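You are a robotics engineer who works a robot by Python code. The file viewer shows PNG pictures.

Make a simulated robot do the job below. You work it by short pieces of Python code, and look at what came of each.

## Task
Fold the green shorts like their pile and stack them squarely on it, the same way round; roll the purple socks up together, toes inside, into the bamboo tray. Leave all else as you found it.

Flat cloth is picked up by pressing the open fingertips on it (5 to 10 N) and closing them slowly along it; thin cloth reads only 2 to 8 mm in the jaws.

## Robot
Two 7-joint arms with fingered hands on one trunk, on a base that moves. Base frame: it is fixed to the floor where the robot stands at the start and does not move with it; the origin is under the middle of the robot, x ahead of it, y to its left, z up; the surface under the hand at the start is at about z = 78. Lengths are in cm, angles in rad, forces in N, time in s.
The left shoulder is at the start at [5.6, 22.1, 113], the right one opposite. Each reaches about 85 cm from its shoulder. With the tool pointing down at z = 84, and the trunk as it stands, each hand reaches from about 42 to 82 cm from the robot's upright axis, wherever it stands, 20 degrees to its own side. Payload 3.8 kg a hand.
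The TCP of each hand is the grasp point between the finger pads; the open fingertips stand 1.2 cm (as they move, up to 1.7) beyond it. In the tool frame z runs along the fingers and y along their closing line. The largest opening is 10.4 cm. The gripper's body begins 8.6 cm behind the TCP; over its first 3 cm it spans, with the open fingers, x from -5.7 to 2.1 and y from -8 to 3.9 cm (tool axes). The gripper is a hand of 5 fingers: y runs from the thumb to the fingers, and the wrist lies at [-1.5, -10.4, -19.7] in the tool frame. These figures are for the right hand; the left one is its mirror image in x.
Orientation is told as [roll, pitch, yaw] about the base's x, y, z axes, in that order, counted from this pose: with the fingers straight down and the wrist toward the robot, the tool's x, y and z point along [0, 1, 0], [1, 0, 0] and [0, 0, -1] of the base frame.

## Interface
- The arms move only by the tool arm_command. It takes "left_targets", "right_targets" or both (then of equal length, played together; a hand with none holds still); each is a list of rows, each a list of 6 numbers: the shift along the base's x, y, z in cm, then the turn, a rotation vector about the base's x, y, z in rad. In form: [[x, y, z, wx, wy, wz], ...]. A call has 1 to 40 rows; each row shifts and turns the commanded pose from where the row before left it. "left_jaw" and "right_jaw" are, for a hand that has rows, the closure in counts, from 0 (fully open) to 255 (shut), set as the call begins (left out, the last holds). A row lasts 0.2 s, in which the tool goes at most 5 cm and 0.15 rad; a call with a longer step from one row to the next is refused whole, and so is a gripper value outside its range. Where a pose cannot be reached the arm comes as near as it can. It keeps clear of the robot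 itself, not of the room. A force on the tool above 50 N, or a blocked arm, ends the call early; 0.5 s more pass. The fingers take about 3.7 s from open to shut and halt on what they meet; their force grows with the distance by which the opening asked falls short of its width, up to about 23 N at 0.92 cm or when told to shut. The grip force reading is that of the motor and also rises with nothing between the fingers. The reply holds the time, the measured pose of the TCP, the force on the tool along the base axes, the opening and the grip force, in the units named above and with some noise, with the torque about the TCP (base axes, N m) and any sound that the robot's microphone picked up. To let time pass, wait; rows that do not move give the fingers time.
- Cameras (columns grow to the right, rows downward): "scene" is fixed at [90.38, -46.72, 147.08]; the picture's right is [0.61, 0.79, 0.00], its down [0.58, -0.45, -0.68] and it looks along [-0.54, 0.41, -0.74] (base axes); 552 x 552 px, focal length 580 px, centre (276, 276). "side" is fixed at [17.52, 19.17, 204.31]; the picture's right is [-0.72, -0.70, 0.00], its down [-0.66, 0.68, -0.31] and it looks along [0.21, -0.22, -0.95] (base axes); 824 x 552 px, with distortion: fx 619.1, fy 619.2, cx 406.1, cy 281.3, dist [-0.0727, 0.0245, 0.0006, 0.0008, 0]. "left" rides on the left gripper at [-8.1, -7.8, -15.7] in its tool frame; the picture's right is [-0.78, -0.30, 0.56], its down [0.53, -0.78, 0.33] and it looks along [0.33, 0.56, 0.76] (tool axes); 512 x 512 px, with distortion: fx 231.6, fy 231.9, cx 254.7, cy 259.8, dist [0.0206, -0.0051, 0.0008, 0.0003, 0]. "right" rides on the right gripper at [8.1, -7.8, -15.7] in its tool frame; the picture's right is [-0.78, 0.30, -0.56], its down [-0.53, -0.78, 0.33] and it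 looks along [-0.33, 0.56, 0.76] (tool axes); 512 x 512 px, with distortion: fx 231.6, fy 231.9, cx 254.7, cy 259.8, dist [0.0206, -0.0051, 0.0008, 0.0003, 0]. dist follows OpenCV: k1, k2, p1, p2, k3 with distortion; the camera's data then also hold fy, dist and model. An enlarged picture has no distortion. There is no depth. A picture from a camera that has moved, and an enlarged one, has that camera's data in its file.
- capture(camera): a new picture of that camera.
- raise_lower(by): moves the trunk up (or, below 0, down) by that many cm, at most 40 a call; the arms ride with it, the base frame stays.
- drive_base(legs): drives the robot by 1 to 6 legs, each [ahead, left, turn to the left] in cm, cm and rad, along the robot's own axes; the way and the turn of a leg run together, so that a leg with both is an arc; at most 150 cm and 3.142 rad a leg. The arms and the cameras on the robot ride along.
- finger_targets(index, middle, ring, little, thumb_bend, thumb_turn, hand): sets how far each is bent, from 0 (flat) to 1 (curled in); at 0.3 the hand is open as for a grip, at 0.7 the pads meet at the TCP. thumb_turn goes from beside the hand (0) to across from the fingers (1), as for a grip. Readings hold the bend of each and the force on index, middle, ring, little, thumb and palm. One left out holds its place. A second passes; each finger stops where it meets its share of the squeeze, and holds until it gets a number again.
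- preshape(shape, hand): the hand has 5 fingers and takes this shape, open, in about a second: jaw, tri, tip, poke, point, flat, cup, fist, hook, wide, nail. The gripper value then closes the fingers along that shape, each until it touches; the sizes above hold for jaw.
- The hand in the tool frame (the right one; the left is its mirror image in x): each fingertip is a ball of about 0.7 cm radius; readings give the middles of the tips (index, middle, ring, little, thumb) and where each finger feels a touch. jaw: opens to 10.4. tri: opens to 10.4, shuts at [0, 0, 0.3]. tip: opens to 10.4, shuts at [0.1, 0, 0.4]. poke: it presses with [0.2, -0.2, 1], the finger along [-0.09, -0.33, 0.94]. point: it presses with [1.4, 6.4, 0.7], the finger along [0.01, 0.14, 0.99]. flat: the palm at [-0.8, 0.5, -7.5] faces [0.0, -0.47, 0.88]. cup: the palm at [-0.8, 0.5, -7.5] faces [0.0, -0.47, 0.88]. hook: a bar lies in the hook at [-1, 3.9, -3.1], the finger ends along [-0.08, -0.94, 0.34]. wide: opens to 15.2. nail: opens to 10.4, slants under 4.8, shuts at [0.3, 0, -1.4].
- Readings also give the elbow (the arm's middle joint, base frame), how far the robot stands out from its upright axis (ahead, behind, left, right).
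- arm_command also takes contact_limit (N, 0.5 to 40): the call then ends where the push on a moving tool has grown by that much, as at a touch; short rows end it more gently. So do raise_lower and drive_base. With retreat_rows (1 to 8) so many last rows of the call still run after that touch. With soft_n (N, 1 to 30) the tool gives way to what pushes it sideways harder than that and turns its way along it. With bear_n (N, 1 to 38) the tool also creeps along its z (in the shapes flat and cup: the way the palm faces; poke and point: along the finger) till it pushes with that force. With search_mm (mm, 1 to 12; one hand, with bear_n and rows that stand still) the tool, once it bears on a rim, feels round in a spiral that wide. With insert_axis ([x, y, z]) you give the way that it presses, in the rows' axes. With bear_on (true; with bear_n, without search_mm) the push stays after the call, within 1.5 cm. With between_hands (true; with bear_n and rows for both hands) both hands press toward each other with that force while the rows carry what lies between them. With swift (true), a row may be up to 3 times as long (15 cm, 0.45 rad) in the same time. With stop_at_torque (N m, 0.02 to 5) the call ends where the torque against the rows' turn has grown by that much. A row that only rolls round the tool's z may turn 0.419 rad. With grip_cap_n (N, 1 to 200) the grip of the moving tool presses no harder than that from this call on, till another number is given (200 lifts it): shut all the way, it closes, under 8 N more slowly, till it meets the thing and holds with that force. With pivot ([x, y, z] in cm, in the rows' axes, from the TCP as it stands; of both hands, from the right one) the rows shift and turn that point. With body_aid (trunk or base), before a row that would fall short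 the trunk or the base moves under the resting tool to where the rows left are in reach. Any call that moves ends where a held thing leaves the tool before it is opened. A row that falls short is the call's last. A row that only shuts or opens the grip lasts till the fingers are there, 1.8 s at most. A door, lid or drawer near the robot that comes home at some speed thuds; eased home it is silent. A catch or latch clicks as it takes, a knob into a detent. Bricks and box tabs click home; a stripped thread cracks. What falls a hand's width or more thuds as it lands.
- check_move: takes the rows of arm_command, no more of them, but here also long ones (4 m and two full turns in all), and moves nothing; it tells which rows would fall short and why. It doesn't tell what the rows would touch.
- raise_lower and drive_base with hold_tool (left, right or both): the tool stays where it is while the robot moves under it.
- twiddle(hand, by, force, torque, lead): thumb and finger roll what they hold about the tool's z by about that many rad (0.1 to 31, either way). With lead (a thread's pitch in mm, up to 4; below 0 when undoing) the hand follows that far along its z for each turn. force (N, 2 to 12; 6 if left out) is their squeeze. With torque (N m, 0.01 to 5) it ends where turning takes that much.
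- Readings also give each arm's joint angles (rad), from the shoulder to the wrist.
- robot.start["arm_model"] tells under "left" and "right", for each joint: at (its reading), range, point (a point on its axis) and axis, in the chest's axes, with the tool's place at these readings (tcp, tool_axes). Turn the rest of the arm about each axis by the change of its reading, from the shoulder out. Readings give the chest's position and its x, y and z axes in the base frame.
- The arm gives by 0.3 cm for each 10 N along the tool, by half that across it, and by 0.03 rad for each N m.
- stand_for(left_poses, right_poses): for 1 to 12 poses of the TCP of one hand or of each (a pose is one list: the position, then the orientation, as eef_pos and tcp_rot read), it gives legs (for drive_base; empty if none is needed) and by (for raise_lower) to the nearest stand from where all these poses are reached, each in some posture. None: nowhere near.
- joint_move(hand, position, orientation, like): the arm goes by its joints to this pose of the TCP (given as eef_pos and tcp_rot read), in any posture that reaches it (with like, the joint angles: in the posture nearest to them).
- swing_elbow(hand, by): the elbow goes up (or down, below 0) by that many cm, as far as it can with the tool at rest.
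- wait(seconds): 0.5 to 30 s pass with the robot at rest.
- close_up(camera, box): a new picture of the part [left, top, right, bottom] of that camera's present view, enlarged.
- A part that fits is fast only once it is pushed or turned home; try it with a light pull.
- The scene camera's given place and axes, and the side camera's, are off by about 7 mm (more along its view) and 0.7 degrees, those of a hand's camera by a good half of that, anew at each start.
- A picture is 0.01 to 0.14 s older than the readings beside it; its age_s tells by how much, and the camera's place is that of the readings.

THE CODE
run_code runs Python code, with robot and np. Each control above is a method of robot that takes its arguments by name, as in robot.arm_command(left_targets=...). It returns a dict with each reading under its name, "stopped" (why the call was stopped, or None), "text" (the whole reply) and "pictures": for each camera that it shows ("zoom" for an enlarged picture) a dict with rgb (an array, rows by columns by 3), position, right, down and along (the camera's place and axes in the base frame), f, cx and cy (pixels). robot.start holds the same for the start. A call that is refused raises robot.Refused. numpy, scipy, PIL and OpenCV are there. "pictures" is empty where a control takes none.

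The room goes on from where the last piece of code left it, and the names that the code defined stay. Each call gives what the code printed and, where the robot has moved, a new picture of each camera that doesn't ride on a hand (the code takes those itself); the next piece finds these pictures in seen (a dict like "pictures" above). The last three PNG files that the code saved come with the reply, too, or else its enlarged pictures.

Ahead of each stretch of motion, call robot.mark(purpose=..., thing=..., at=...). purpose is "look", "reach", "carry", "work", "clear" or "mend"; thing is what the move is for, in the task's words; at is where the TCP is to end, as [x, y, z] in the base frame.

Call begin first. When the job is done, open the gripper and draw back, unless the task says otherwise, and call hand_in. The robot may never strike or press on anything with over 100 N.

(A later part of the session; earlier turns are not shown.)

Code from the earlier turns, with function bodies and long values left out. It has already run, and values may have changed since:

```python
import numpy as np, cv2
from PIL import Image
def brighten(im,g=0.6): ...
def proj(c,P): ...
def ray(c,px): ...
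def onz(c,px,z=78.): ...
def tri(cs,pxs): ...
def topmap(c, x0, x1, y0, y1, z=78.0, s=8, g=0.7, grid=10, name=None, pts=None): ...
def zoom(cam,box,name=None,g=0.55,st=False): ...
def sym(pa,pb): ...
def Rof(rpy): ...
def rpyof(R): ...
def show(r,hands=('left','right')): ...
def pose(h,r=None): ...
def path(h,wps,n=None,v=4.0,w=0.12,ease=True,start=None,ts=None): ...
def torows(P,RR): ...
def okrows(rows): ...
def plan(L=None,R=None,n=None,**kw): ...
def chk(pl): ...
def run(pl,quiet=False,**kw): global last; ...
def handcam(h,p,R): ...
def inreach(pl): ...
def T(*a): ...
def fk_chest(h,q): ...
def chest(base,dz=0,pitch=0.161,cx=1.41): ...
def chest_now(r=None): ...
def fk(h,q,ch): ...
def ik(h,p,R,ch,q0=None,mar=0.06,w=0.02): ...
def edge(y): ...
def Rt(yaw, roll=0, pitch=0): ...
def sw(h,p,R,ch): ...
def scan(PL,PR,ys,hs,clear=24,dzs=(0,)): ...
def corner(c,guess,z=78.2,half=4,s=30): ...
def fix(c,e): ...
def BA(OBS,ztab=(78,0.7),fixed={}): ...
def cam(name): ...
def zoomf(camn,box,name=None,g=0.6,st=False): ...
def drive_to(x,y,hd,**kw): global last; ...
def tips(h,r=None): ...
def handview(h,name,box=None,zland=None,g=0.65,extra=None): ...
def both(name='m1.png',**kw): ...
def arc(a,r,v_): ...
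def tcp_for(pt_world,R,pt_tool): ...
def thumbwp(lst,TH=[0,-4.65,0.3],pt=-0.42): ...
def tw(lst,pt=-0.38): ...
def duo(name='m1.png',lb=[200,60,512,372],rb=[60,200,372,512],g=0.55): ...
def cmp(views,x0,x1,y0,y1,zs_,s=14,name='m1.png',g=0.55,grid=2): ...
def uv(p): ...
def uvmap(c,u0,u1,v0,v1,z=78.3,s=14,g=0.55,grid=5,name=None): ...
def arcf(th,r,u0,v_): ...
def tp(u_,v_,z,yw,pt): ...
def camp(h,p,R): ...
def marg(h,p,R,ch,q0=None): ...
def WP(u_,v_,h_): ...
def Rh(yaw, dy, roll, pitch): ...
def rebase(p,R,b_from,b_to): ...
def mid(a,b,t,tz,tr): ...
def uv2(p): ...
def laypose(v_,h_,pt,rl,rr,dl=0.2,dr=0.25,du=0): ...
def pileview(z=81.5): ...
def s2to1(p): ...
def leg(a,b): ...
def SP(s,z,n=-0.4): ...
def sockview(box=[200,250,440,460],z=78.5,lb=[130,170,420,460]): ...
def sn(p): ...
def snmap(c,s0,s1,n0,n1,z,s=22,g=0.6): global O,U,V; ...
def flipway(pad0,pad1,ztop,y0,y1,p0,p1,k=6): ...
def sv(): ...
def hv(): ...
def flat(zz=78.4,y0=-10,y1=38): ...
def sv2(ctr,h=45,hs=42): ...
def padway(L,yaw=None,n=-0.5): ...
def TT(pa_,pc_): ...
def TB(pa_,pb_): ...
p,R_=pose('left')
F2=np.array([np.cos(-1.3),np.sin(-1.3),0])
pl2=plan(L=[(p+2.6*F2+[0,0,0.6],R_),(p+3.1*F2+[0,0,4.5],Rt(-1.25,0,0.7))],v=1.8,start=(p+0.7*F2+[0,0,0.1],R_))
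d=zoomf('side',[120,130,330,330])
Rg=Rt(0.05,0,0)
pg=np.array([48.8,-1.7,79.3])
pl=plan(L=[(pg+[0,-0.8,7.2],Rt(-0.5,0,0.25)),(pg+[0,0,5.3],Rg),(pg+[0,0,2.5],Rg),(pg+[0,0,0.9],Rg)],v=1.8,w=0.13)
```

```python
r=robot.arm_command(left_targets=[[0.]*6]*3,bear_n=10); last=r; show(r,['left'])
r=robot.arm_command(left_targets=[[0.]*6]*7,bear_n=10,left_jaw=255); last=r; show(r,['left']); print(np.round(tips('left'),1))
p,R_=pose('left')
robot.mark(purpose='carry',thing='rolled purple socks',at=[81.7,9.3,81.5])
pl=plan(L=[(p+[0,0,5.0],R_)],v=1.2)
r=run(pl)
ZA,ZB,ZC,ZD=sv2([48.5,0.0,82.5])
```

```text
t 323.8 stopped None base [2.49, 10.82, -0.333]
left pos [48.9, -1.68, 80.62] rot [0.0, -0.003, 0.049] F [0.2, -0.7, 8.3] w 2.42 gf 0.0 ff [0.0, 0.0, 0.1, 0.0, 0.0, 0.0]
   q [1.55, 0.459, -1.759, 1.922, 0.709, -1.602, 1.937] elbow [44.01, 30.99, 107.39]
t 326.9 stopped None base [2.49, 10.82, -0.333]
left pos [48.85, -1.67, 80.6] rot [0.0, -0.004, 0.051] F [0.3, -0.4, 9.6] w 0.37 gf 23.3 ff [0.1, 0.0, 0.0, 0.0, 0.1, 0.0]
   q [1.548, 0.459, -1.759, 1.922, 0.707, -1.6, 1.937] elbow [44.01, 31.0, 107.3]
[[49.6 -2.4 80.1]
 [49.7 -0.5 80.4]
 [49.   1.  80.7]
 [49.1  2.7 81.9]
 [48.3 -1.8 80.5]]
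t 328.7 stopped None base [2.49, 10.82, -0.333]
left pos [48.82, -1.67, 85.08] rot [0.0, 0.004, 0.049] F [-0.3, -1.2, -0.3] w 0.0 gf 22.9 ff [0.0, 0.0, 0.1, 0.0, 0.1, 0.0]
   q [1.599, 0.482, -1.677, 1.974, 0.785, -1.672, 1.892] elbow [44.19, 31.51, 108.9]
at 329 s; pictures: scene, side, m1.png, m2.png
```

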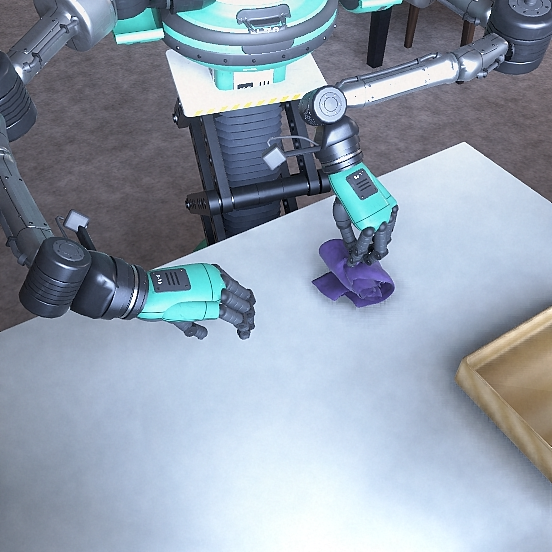

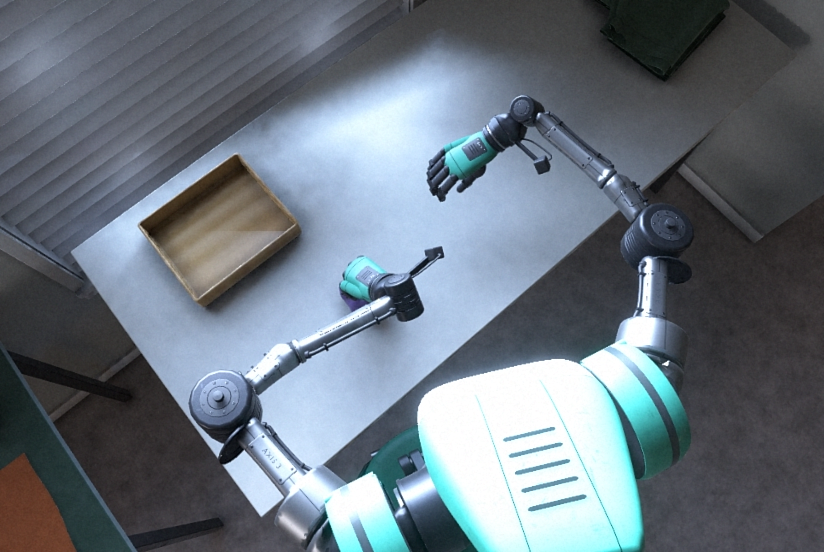

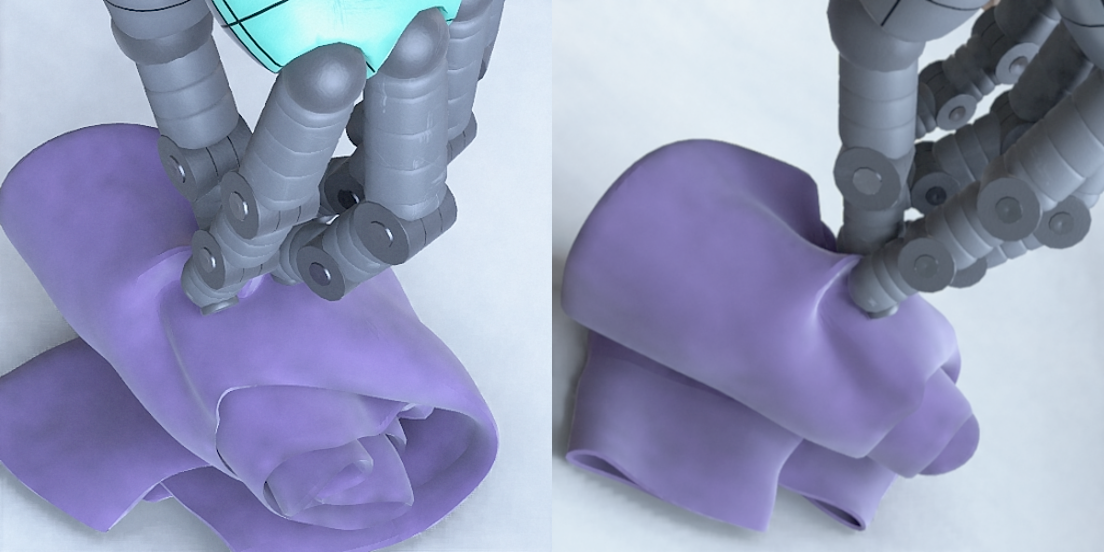

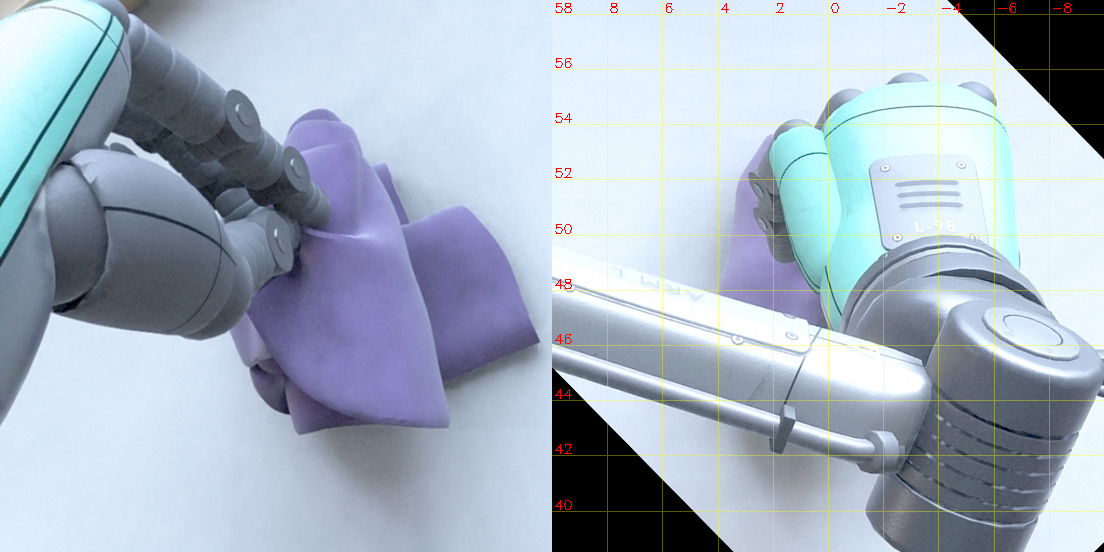

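```python
p,R_=pose('left')
pl=plan(L=[(p+[0,0.3,3.0],R_)],v=1.0)
r=run(pl)
ZA,ZB,ZC,ZD=sv2([48.5,0.0,83.5],h=52,hs=48)
```

```text
t 330.4 stopped None base [2.49, 10.82, -0.333]
left pos [48.81, -1.42, 88.1] rot [0.0, 0.004, 0.049] F [0.0, -0.7, -0.3] w 0.0 gf 23.0 ff [0.0, 0.0, 0.0, 0.0, 0.0, 0.1]
   q [1.649, 0.497, -1.639, 2.002, 0.848, -1.707, 1.871] elbow [44.41, 31.89, 110.49]
at 331 s; pictures: scene, side, m1.png, m2.png
```

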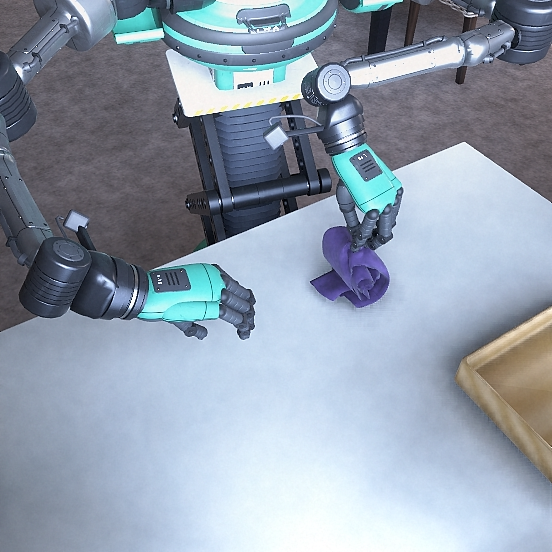

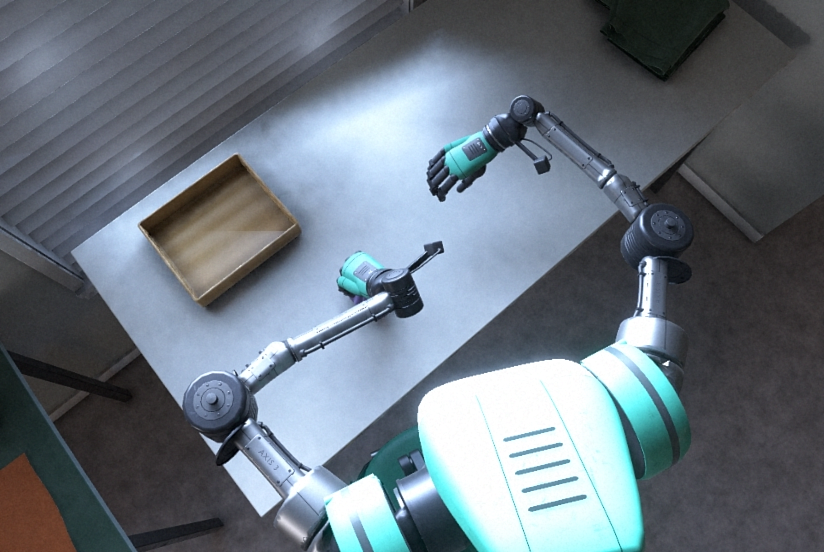

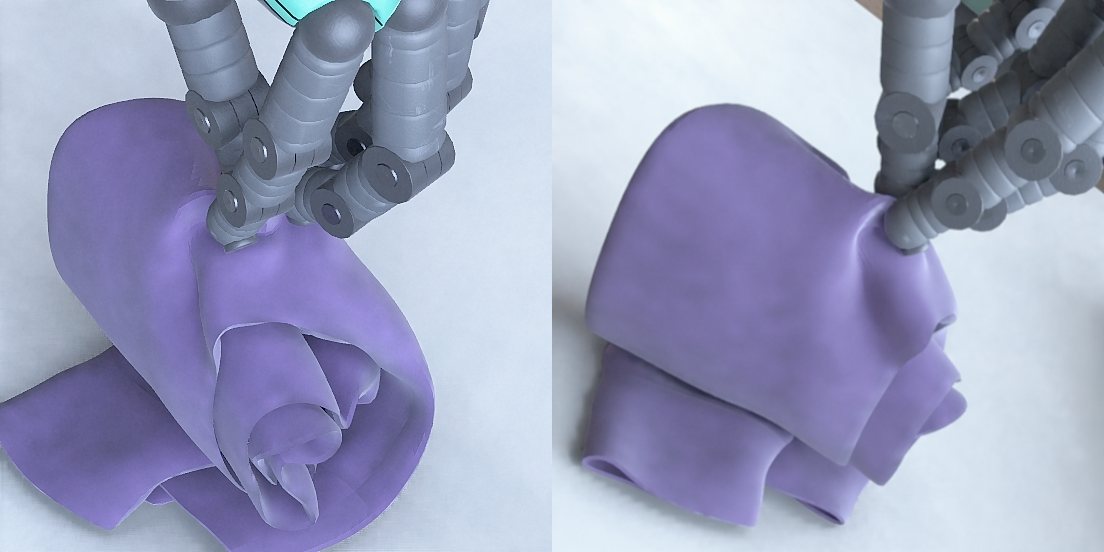

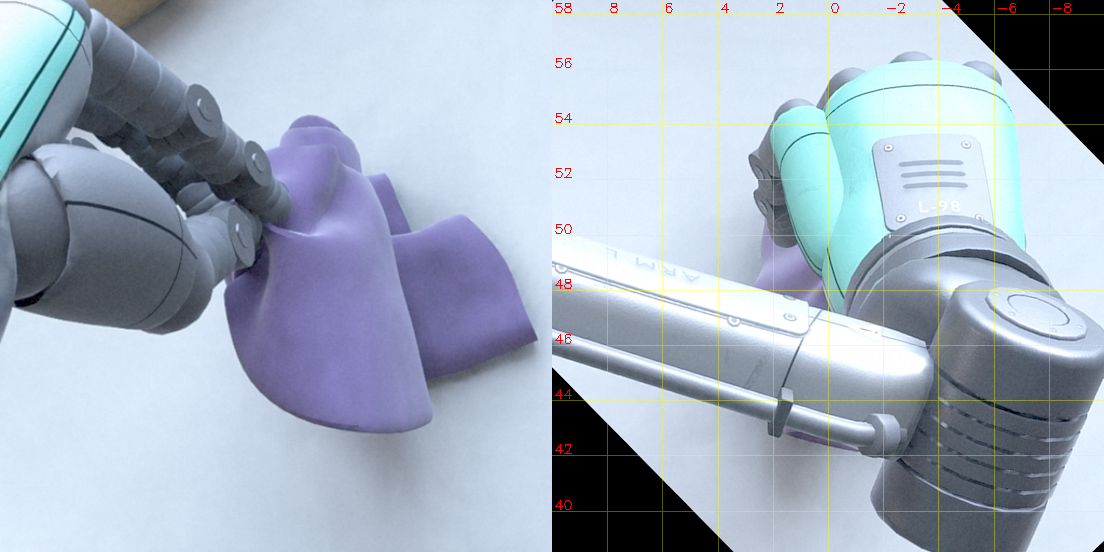

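```python
p,R_=pose('left')
pl=plan(L=[(p+[0,0.0,3.2],R_)],v=1.0)
r=run(pl)
ZA,ZB,ZC,ZD=sv2([48.5,0.0,85],h=56,hs=52)
```

```text
t 334.5 stopped None base [2.49, 10.82, -0.333]
left pos [48.84, -1.39, 91.3] rot [0.0, 0.004, 0.049] F [-0.2, -0.6, -0.3] w 0.0 gf 22.7 ff [0.1, 0.1, 0.0, 0.1, 0.0, 0.1]
   q [1.686, 0.503, -1.58, 2.014, 0.906, -1.752, 1.84] elbow [44.42, 32.01, 111.59]
at 335 s; pictures: scene, side, m1.png, m2.png
```

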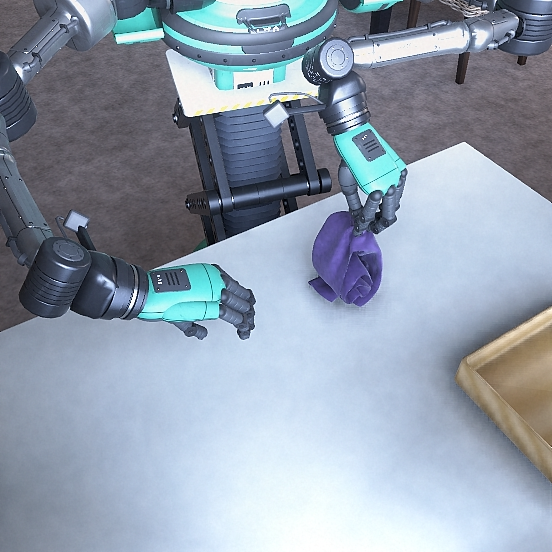

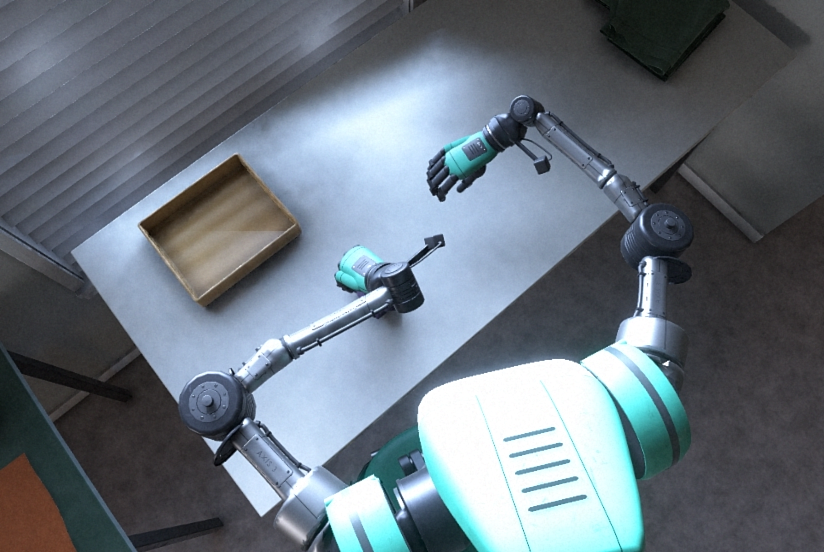

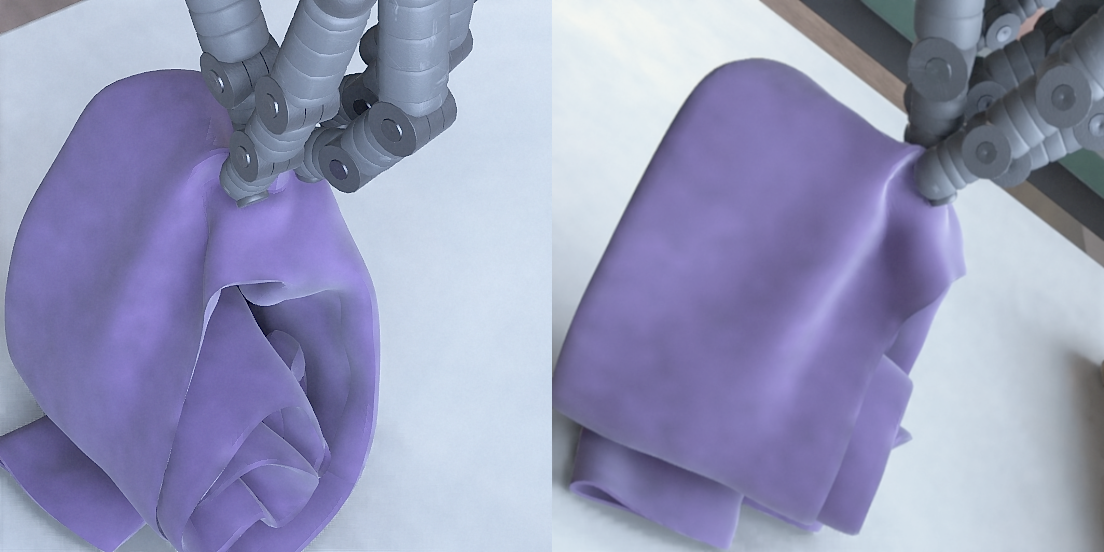

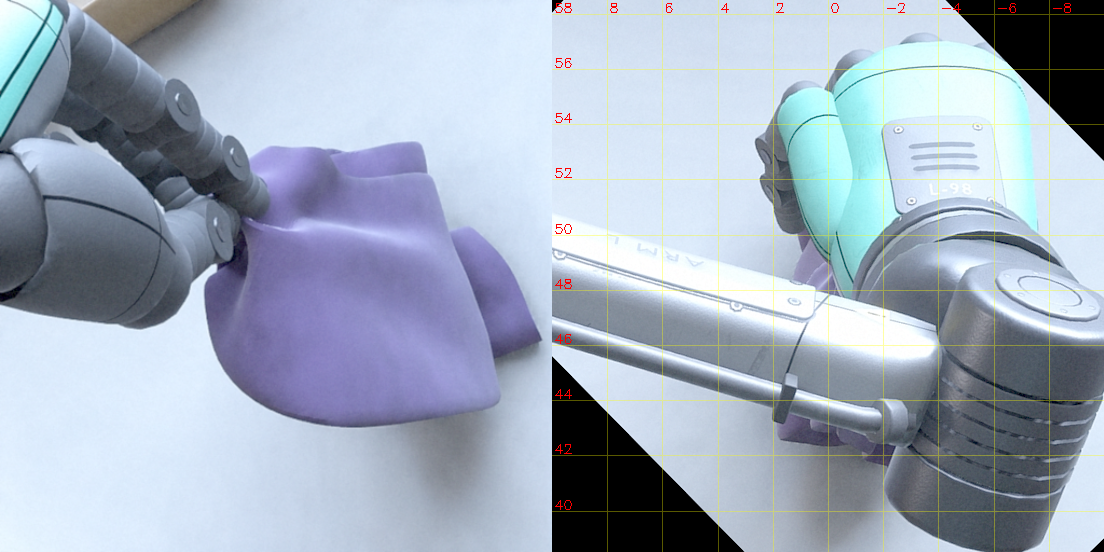

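```python
a=zoomf('scene',[325,238,400,313]); Image.fromarray(cv2.resize(brighten(a['rgb'],0.55),(900,900),interpolation=cv2.INTER_CUBIC)).save('m1.png')
Rf=cam('right'); u=proj(Rf,np.array([48.5,-1,83.5])); b=zoomf('right',[u[0]-66,u[1]-60,u[0]+66,u[1]+72]); Image.fromarray(cv2.resize(brighten(b['rgb'],0.5),(700,700))).save('m2.png')
d=zoomf('side',[335,270,425,345]); Image.fromarray(brighten(d['rgb'],0.45)).save('m3.png')
ZA2,ZB2=a,b
```

```text
at 339 s; pictures: m1.png, m2.png, m3.png
```

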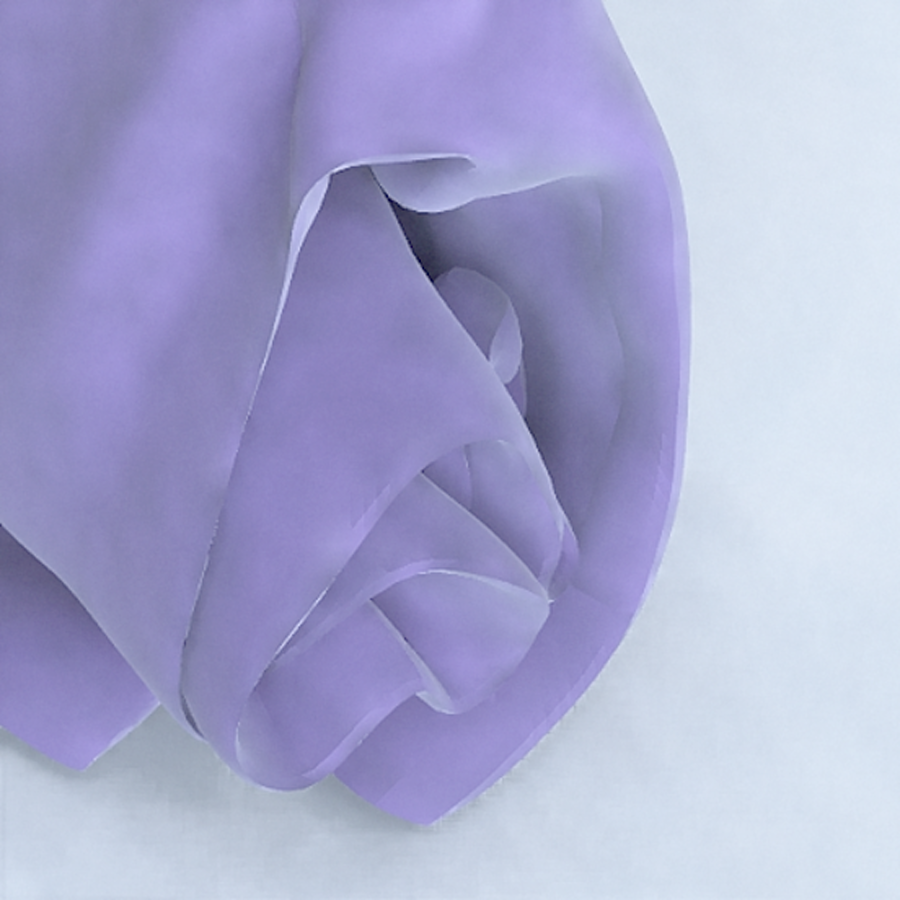

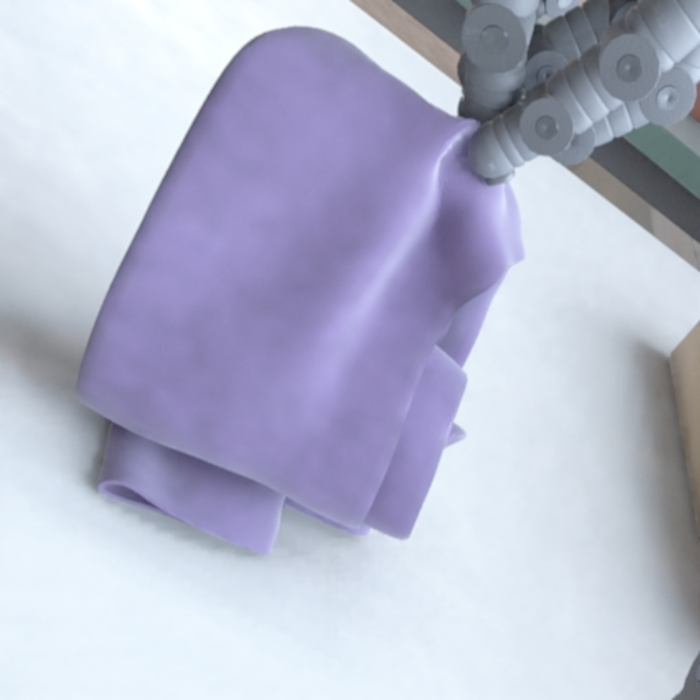

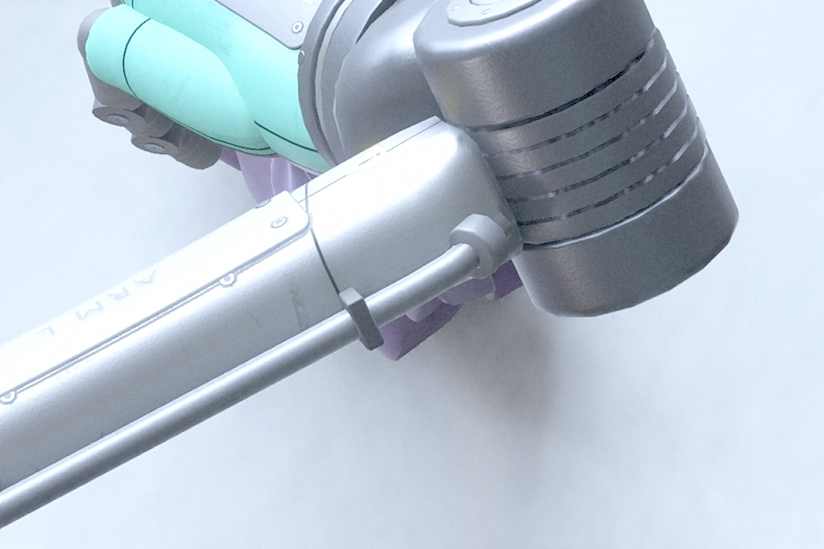

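```python
p,R_=pose('left')
robot.mark(purpose='mend',thing='rolled purple socks: only the outer layers were pinched, set the roll down again',at=[49.2,-5.5,85.0])
pl=plan(L=[(np.array([49.0,-3.8,89.6]),R_),(np.array([49.2,-5.3,87.0]),R_)],v=1.0)
if inreach(pl):
    r=run(pl)
    ZA,ZB,ZC,ZD=sv2([48.5,-2,82.5],h=56,hs=48)
```

```text
t 341.6 stopped None base [2.49, 10.82, -0.333]
left pos [49.17, -5.34, 86.98] rot [0.002, 0.005, 0.049] F [-0.1, -0.6, 0.0] w 0.0 gf 22.7 ff [0.0, 0.1, 0.0, 0.0, 0.0, 0.0]
   q [1.63, 0.363, -1.648, 1.852, 0.838, -1.688, 1.868] elbow [44.3, 28.0, 109.8]
at 342 s; pictures: scene, side, m1.png, m2.png
```

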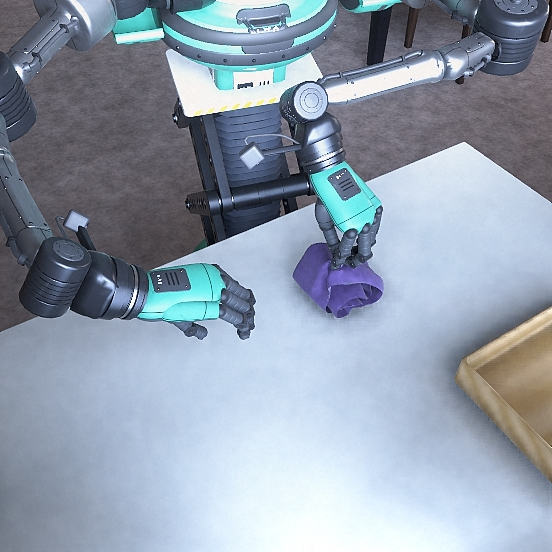

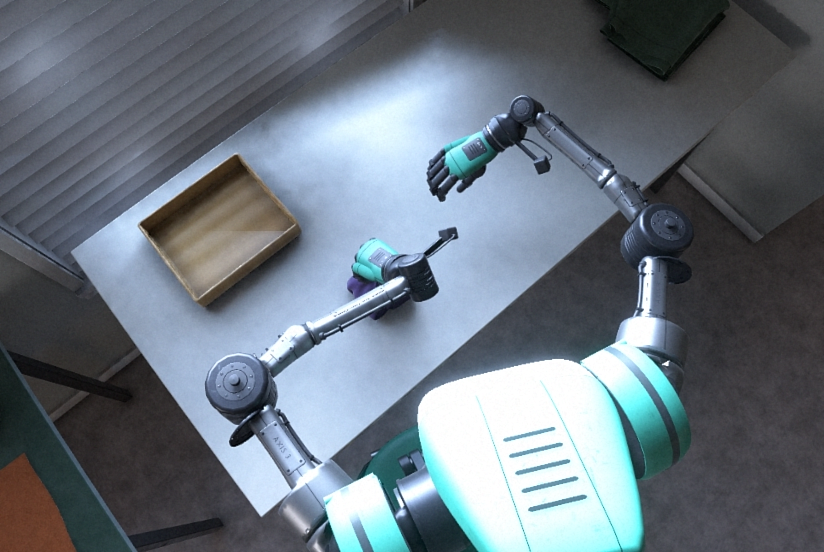

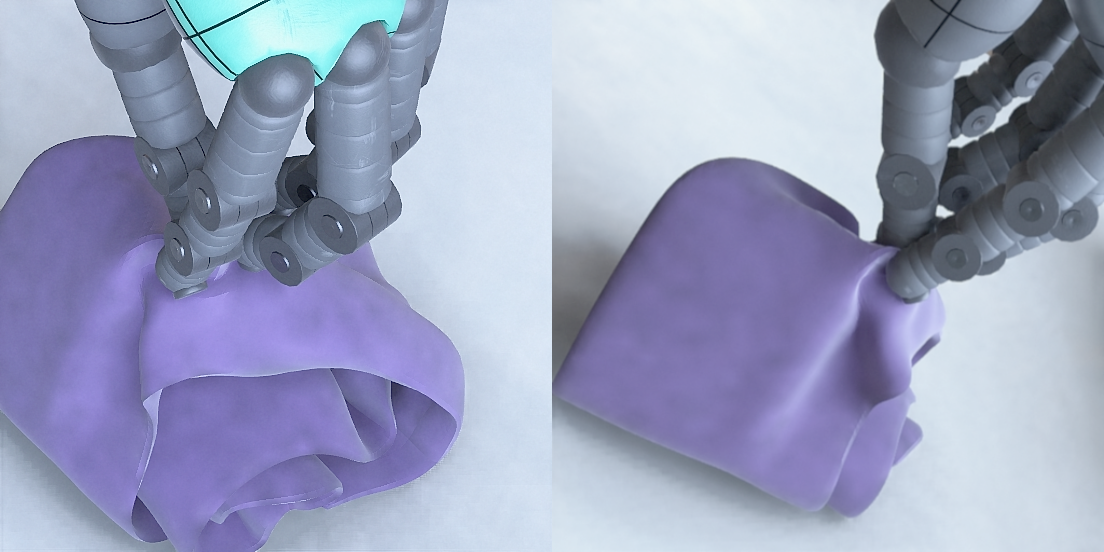

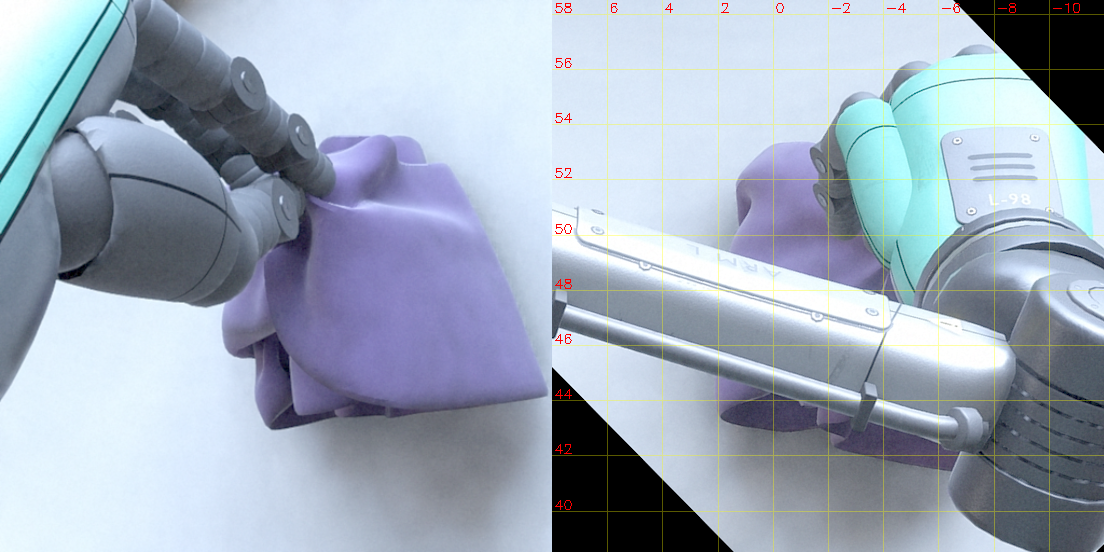

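```python
a=zoomf('scene',[312,255,387,330]); Image.fromarray(cv2.resize(brighten(a['rgb'],0.55),(900,900),interpolation=cv2.INTER_CUBIC)).save('m1.png')
Lf=cam('left'); u=proj(Lf,np.array([45,-3,81])); c=zoomf('left',[u[0]-85,u[1]-85,u[0]+85,u[1]+85]); Image.fromarray(cv2.resize(brighten(c['rgb'],0.45),(700,700))).save('m2.png')
```

```text
at 342 s; pictures: m1.png, m2.png
```

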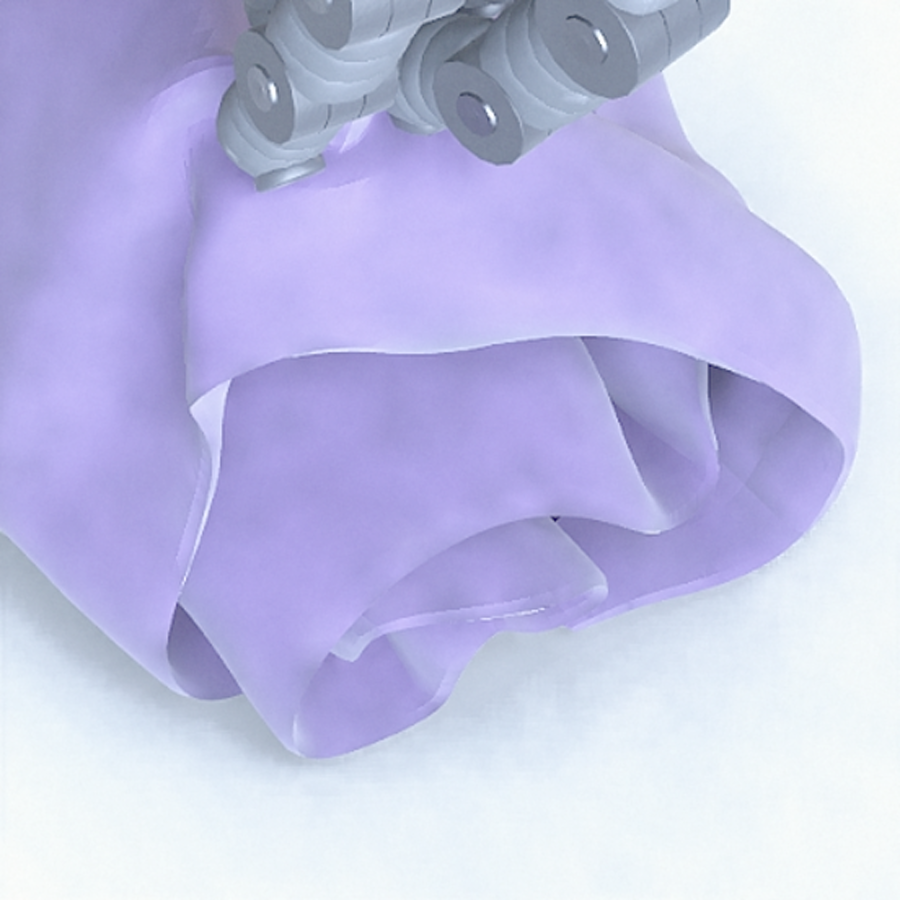

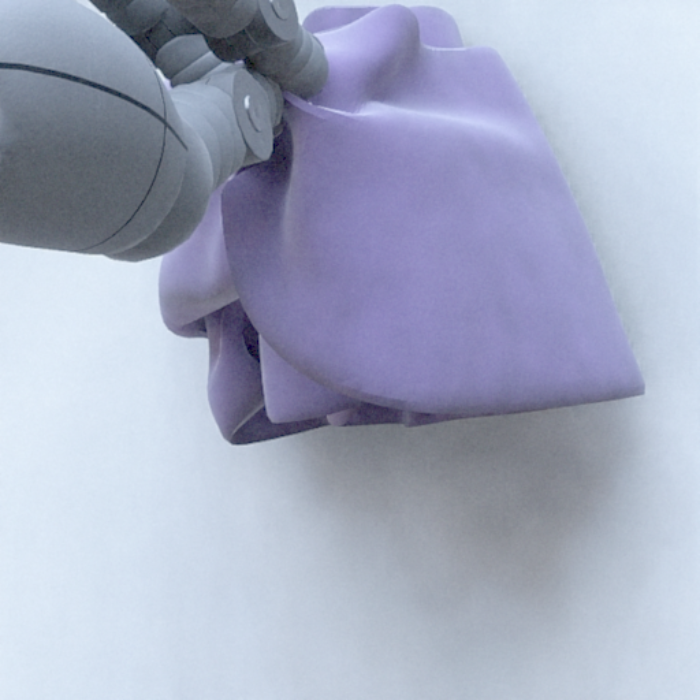

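```python
kk=552/900
for nm,px,zs in (('upper horn',(352,658),(79,80,81)),('upper front fold far',(305,750),(78,79)),('upper nose far',(603,590),(79,80)),('lower front fold far',(190,692),(78,79)),('lower cuff far corner',(570,628),(77.8,78.3)),('rear fold far',(850,470),(79,80,81))):
    print(nm,[np.round(onz(a,(px[0]*kk,px[1]*kk),z_),1).tolist() for z_ in zs])
k7=512/700
for nm,px,zs in (('lower front fold near',(645,392),(78,79)),('lower nose near',(270,420),(79,80,81)),('bit1',(340,422),(78,79,80)),('bit2',(410,425),(78,79,80)),('rear near',(235,442),(78,79)),('lower ff far',(497,50),(78,79))):
    print(nm,[np.round(onz(c,(px[0]*k7,px[1]*k7),z_),1).tolist() for z_ in zs])
d=zoomf('side',[335,262,425,337]); Image.fromarray(topmap(d,38,58,-14,6,z=78.8,s=35,grid=2,g=0.45)).save('m3.png')
```

```text
upper horn [[51.9, -6.7, 79.0], [52.4, -7.3, 80.0], [53.0, -7.9, 81.0]]
upper front fold far [[52.1, -7.5, 78.0], [52.6, -8.1, 79.0]]
upper nose far [[52.9, -3.4, 79.0], [53.5, -4.0, 80.0]]
lower front fold far [[50.5, -8.1, 78.0], [51.1, -8.7, 79.0]]
lower cuff far corner [[52.5, -3.4, 77.8], [52.7, -3.7, 78.3]]
rear fold far [[53.3, 0.6, 79.0], [53.9, -0.1, 80.0], [54.4, -0.9, 81.0]]
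lower front fold near [[42.4, -8.3, 78.0], [42.4, -8.5, 79.0]]
lower nose near [[44.6, 0.8, 79.0], [44.5, 0.2, 80.0], [44.3, -0.4, 81.0]]
bit1 [[44.1, -0.6, 78.0], [44.0, -1.1, 79.0], [43.9, -1.7, 80.0]]
bit2 [[43.4, -2.5, 78.0], [43.4, -3.0, 79.0], [43.3, -3.4, 80.0]]
rear near [[44.5, 2.7, 78.0], [44.4, 2.1, 79.0]]
lower ff far [[51.2, -8.5, 78.0], [50.8, -8.8, 79.0]]
at 342 s; pictures: m3.png
```

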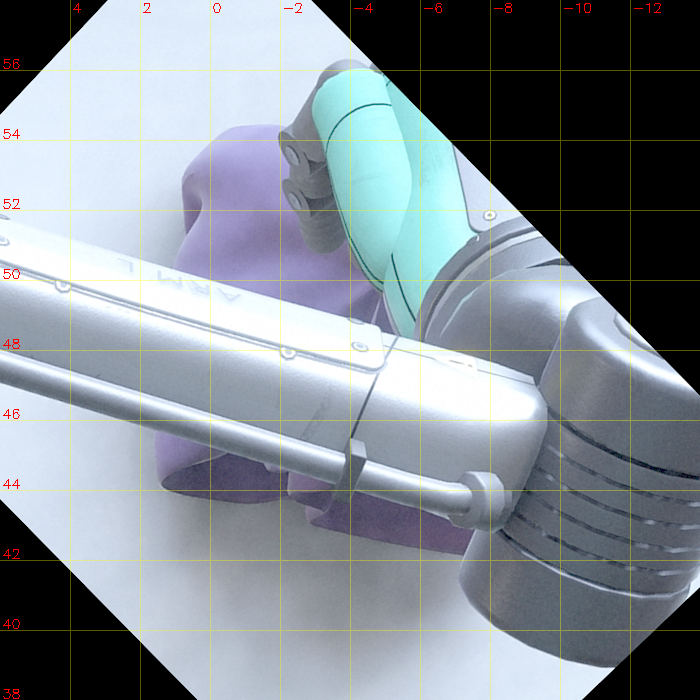

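```python
for pt in (0,-0.2,-0.35):
    wp=[(np.array([49,-8.5,96.]),Rt(0.05,0,pt*0.5)),(np.array([48.5,-10,104.]),Rt(0.05,0,pt)),(np.array([48.3,2,92.]),Rt(0.05,0,pt*0.5)),(np.array([48,15,81.]),Rt(0.05,0,0))]
    pl=plan(L=wp,v=5,w=0.2); print(pt,len(pl['left_targets']),robot.check_move(**pl)['text'][:330])
```

```text
0 16 every row is in reach
left fingertips at the last pose, as now bent (base frame): [[48.5, 14.3, 80.7], [48.9, 16.2, 80.8], [48.0, 17.8, 81.1], [48.1, 19.3, 82.4], [48.1, 15.4, 81.1]]
-0.2 16 every row is in reach
left fingertips at the last pose, as now bent (base frame): [[48.5, 14.3, 80.7], [48.9, 16.2, 80.8], [48.0, 17.8, 81.1], [48.1, 19.3, 82.4], [48.1, 15.4, 81.1]]
-0.35 16 every row is in reach
left fingertips at the last pose, as now bent (base frame): [[48.5, 14.3, 80.7], [48.9, 16.2, 80.8], [48.0, 17.8, 81.1], [48.1, 19.3, 82.4], [48.1, 15.4, 81.1]]
at 342 s; pictures: scene, side
```

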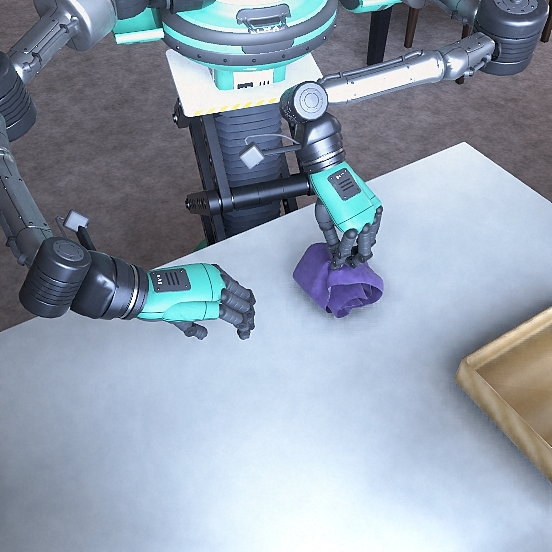

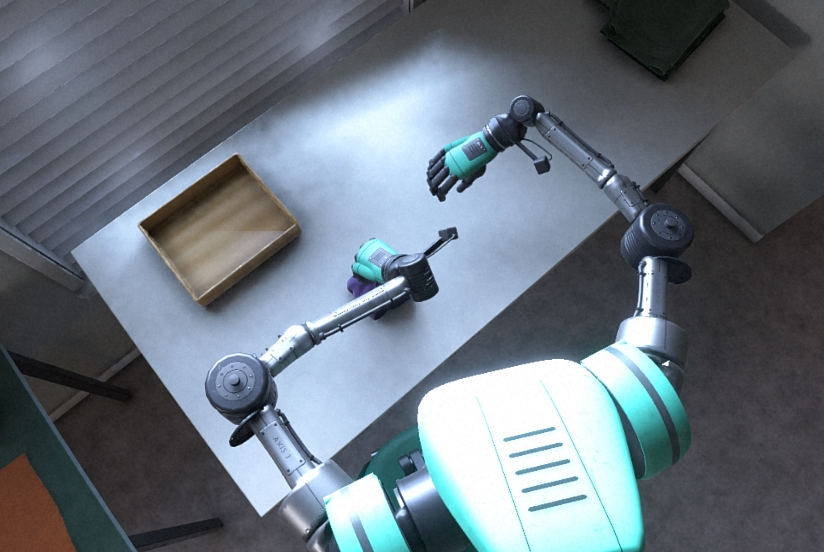

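```python
robot.mark(purpose='mend',thing='purple socks: the roll loosened, let the feet hang out to roll it again',at=[48.5,-10,104.])
pl=plan(L=[(np.array([49,-8.5,96.]),Rt(0.05,0,0))],v=1.8)
def hv2():
    a=zoomf('scene',[270,110,460,350]); Rf=cam('right'); b=zoomf('right',[0,0,330,330]); c=cam('left')
    Image.fromarray(brighten(a['rgb'],0.7)).save('m1.png')
    Image.fromarray(np.hstack([brighten(b['rgb'],0.6),brighten(c['rgb'],0.6)])).save('m2.png')
if inreach(pl):
    r=run(pl); hv2()
```

```text
t 343.9 stopped None base [2.49, 10.82, -0.333]
left pos [49.03, -8.46, 96.02] rot [0.0, 0.004, 0.047] F [-0.4, -0.4, -0.2] w 0.0 gf 23.2 ff [0.0, 0.0, 0.0, 0.0, 0.1, 0.0]
   q [1.752, 0.26, -1.508, 1.756, 0.974, -1.803, 1.782] elbow [44.11, 24.89, 113.71]
at 344 s; pictures: scene, side, m1.png, m2.png
```

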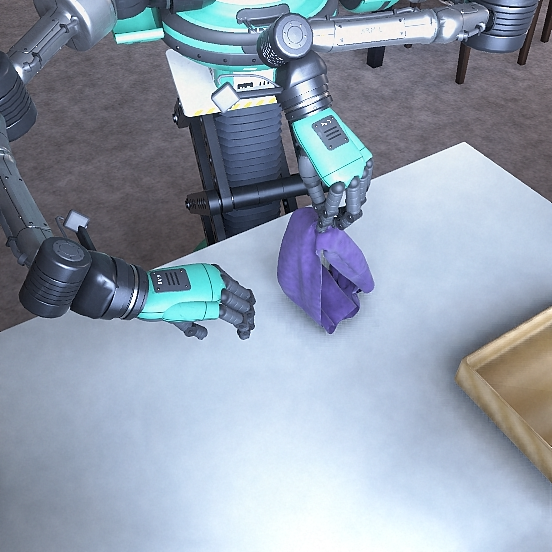

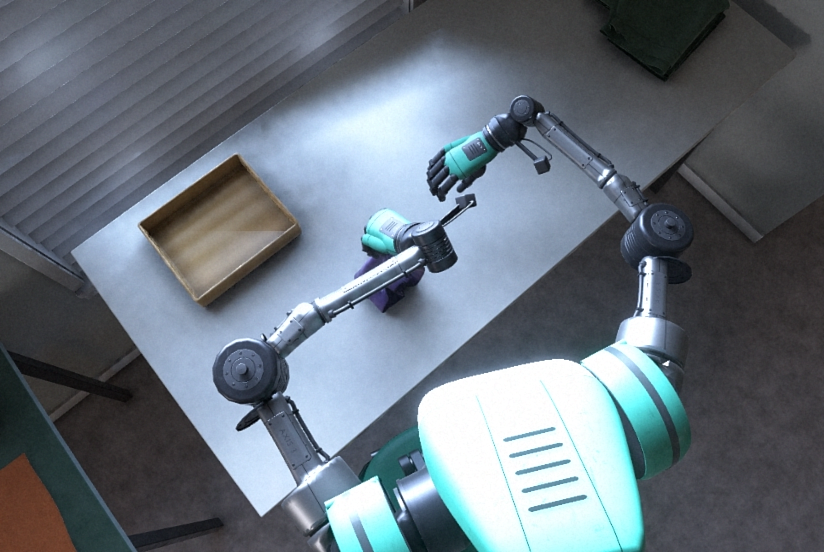

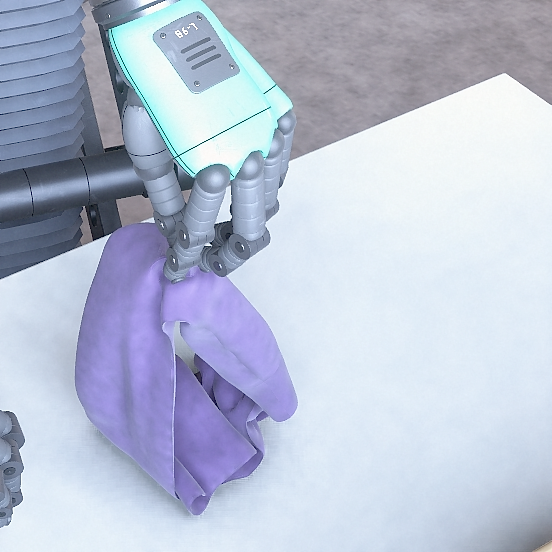

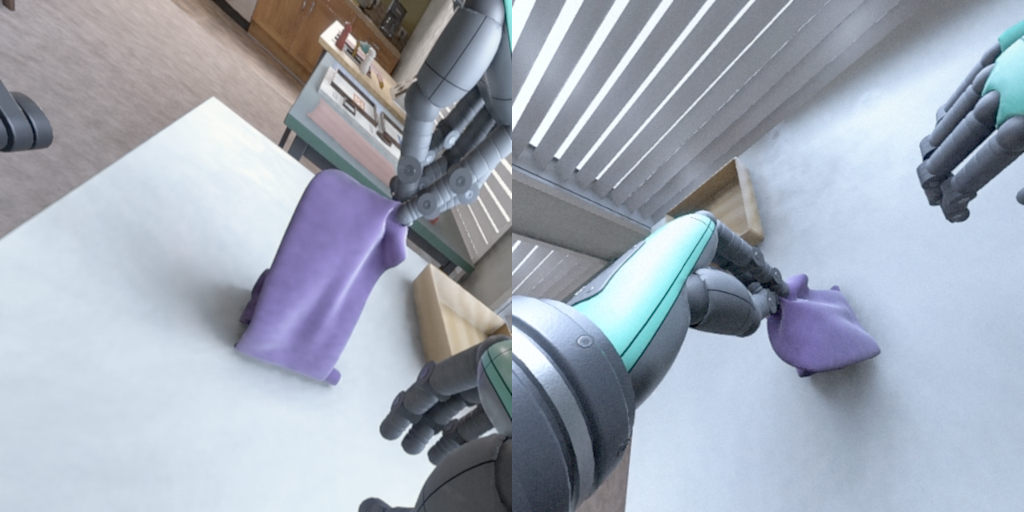

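```python
a=zoomf('scene',[295,240,390,340]); Image.fromarray(cv2.resize(brighten(a['rgb'],0.55),(900,900),interpolation=cv2.INTER_CUBIC)).save('m1.png')
d=zoomf('side',[340,245,440,325]); Image.fromarray(brighten(d['rgb'],0.42)).save('m3.png')
b=zoomf('right',[140,150,240,260]); c=zoomf('left',[240,260,380,400])
Image.fromarray(np.hstack([brighten(b['rgb'],0.5),brighten(c['rgb'],0.5)])).save('m2.png')
```

```text
at 344 s; pictures: m1.png, m3.png, m2.png
```

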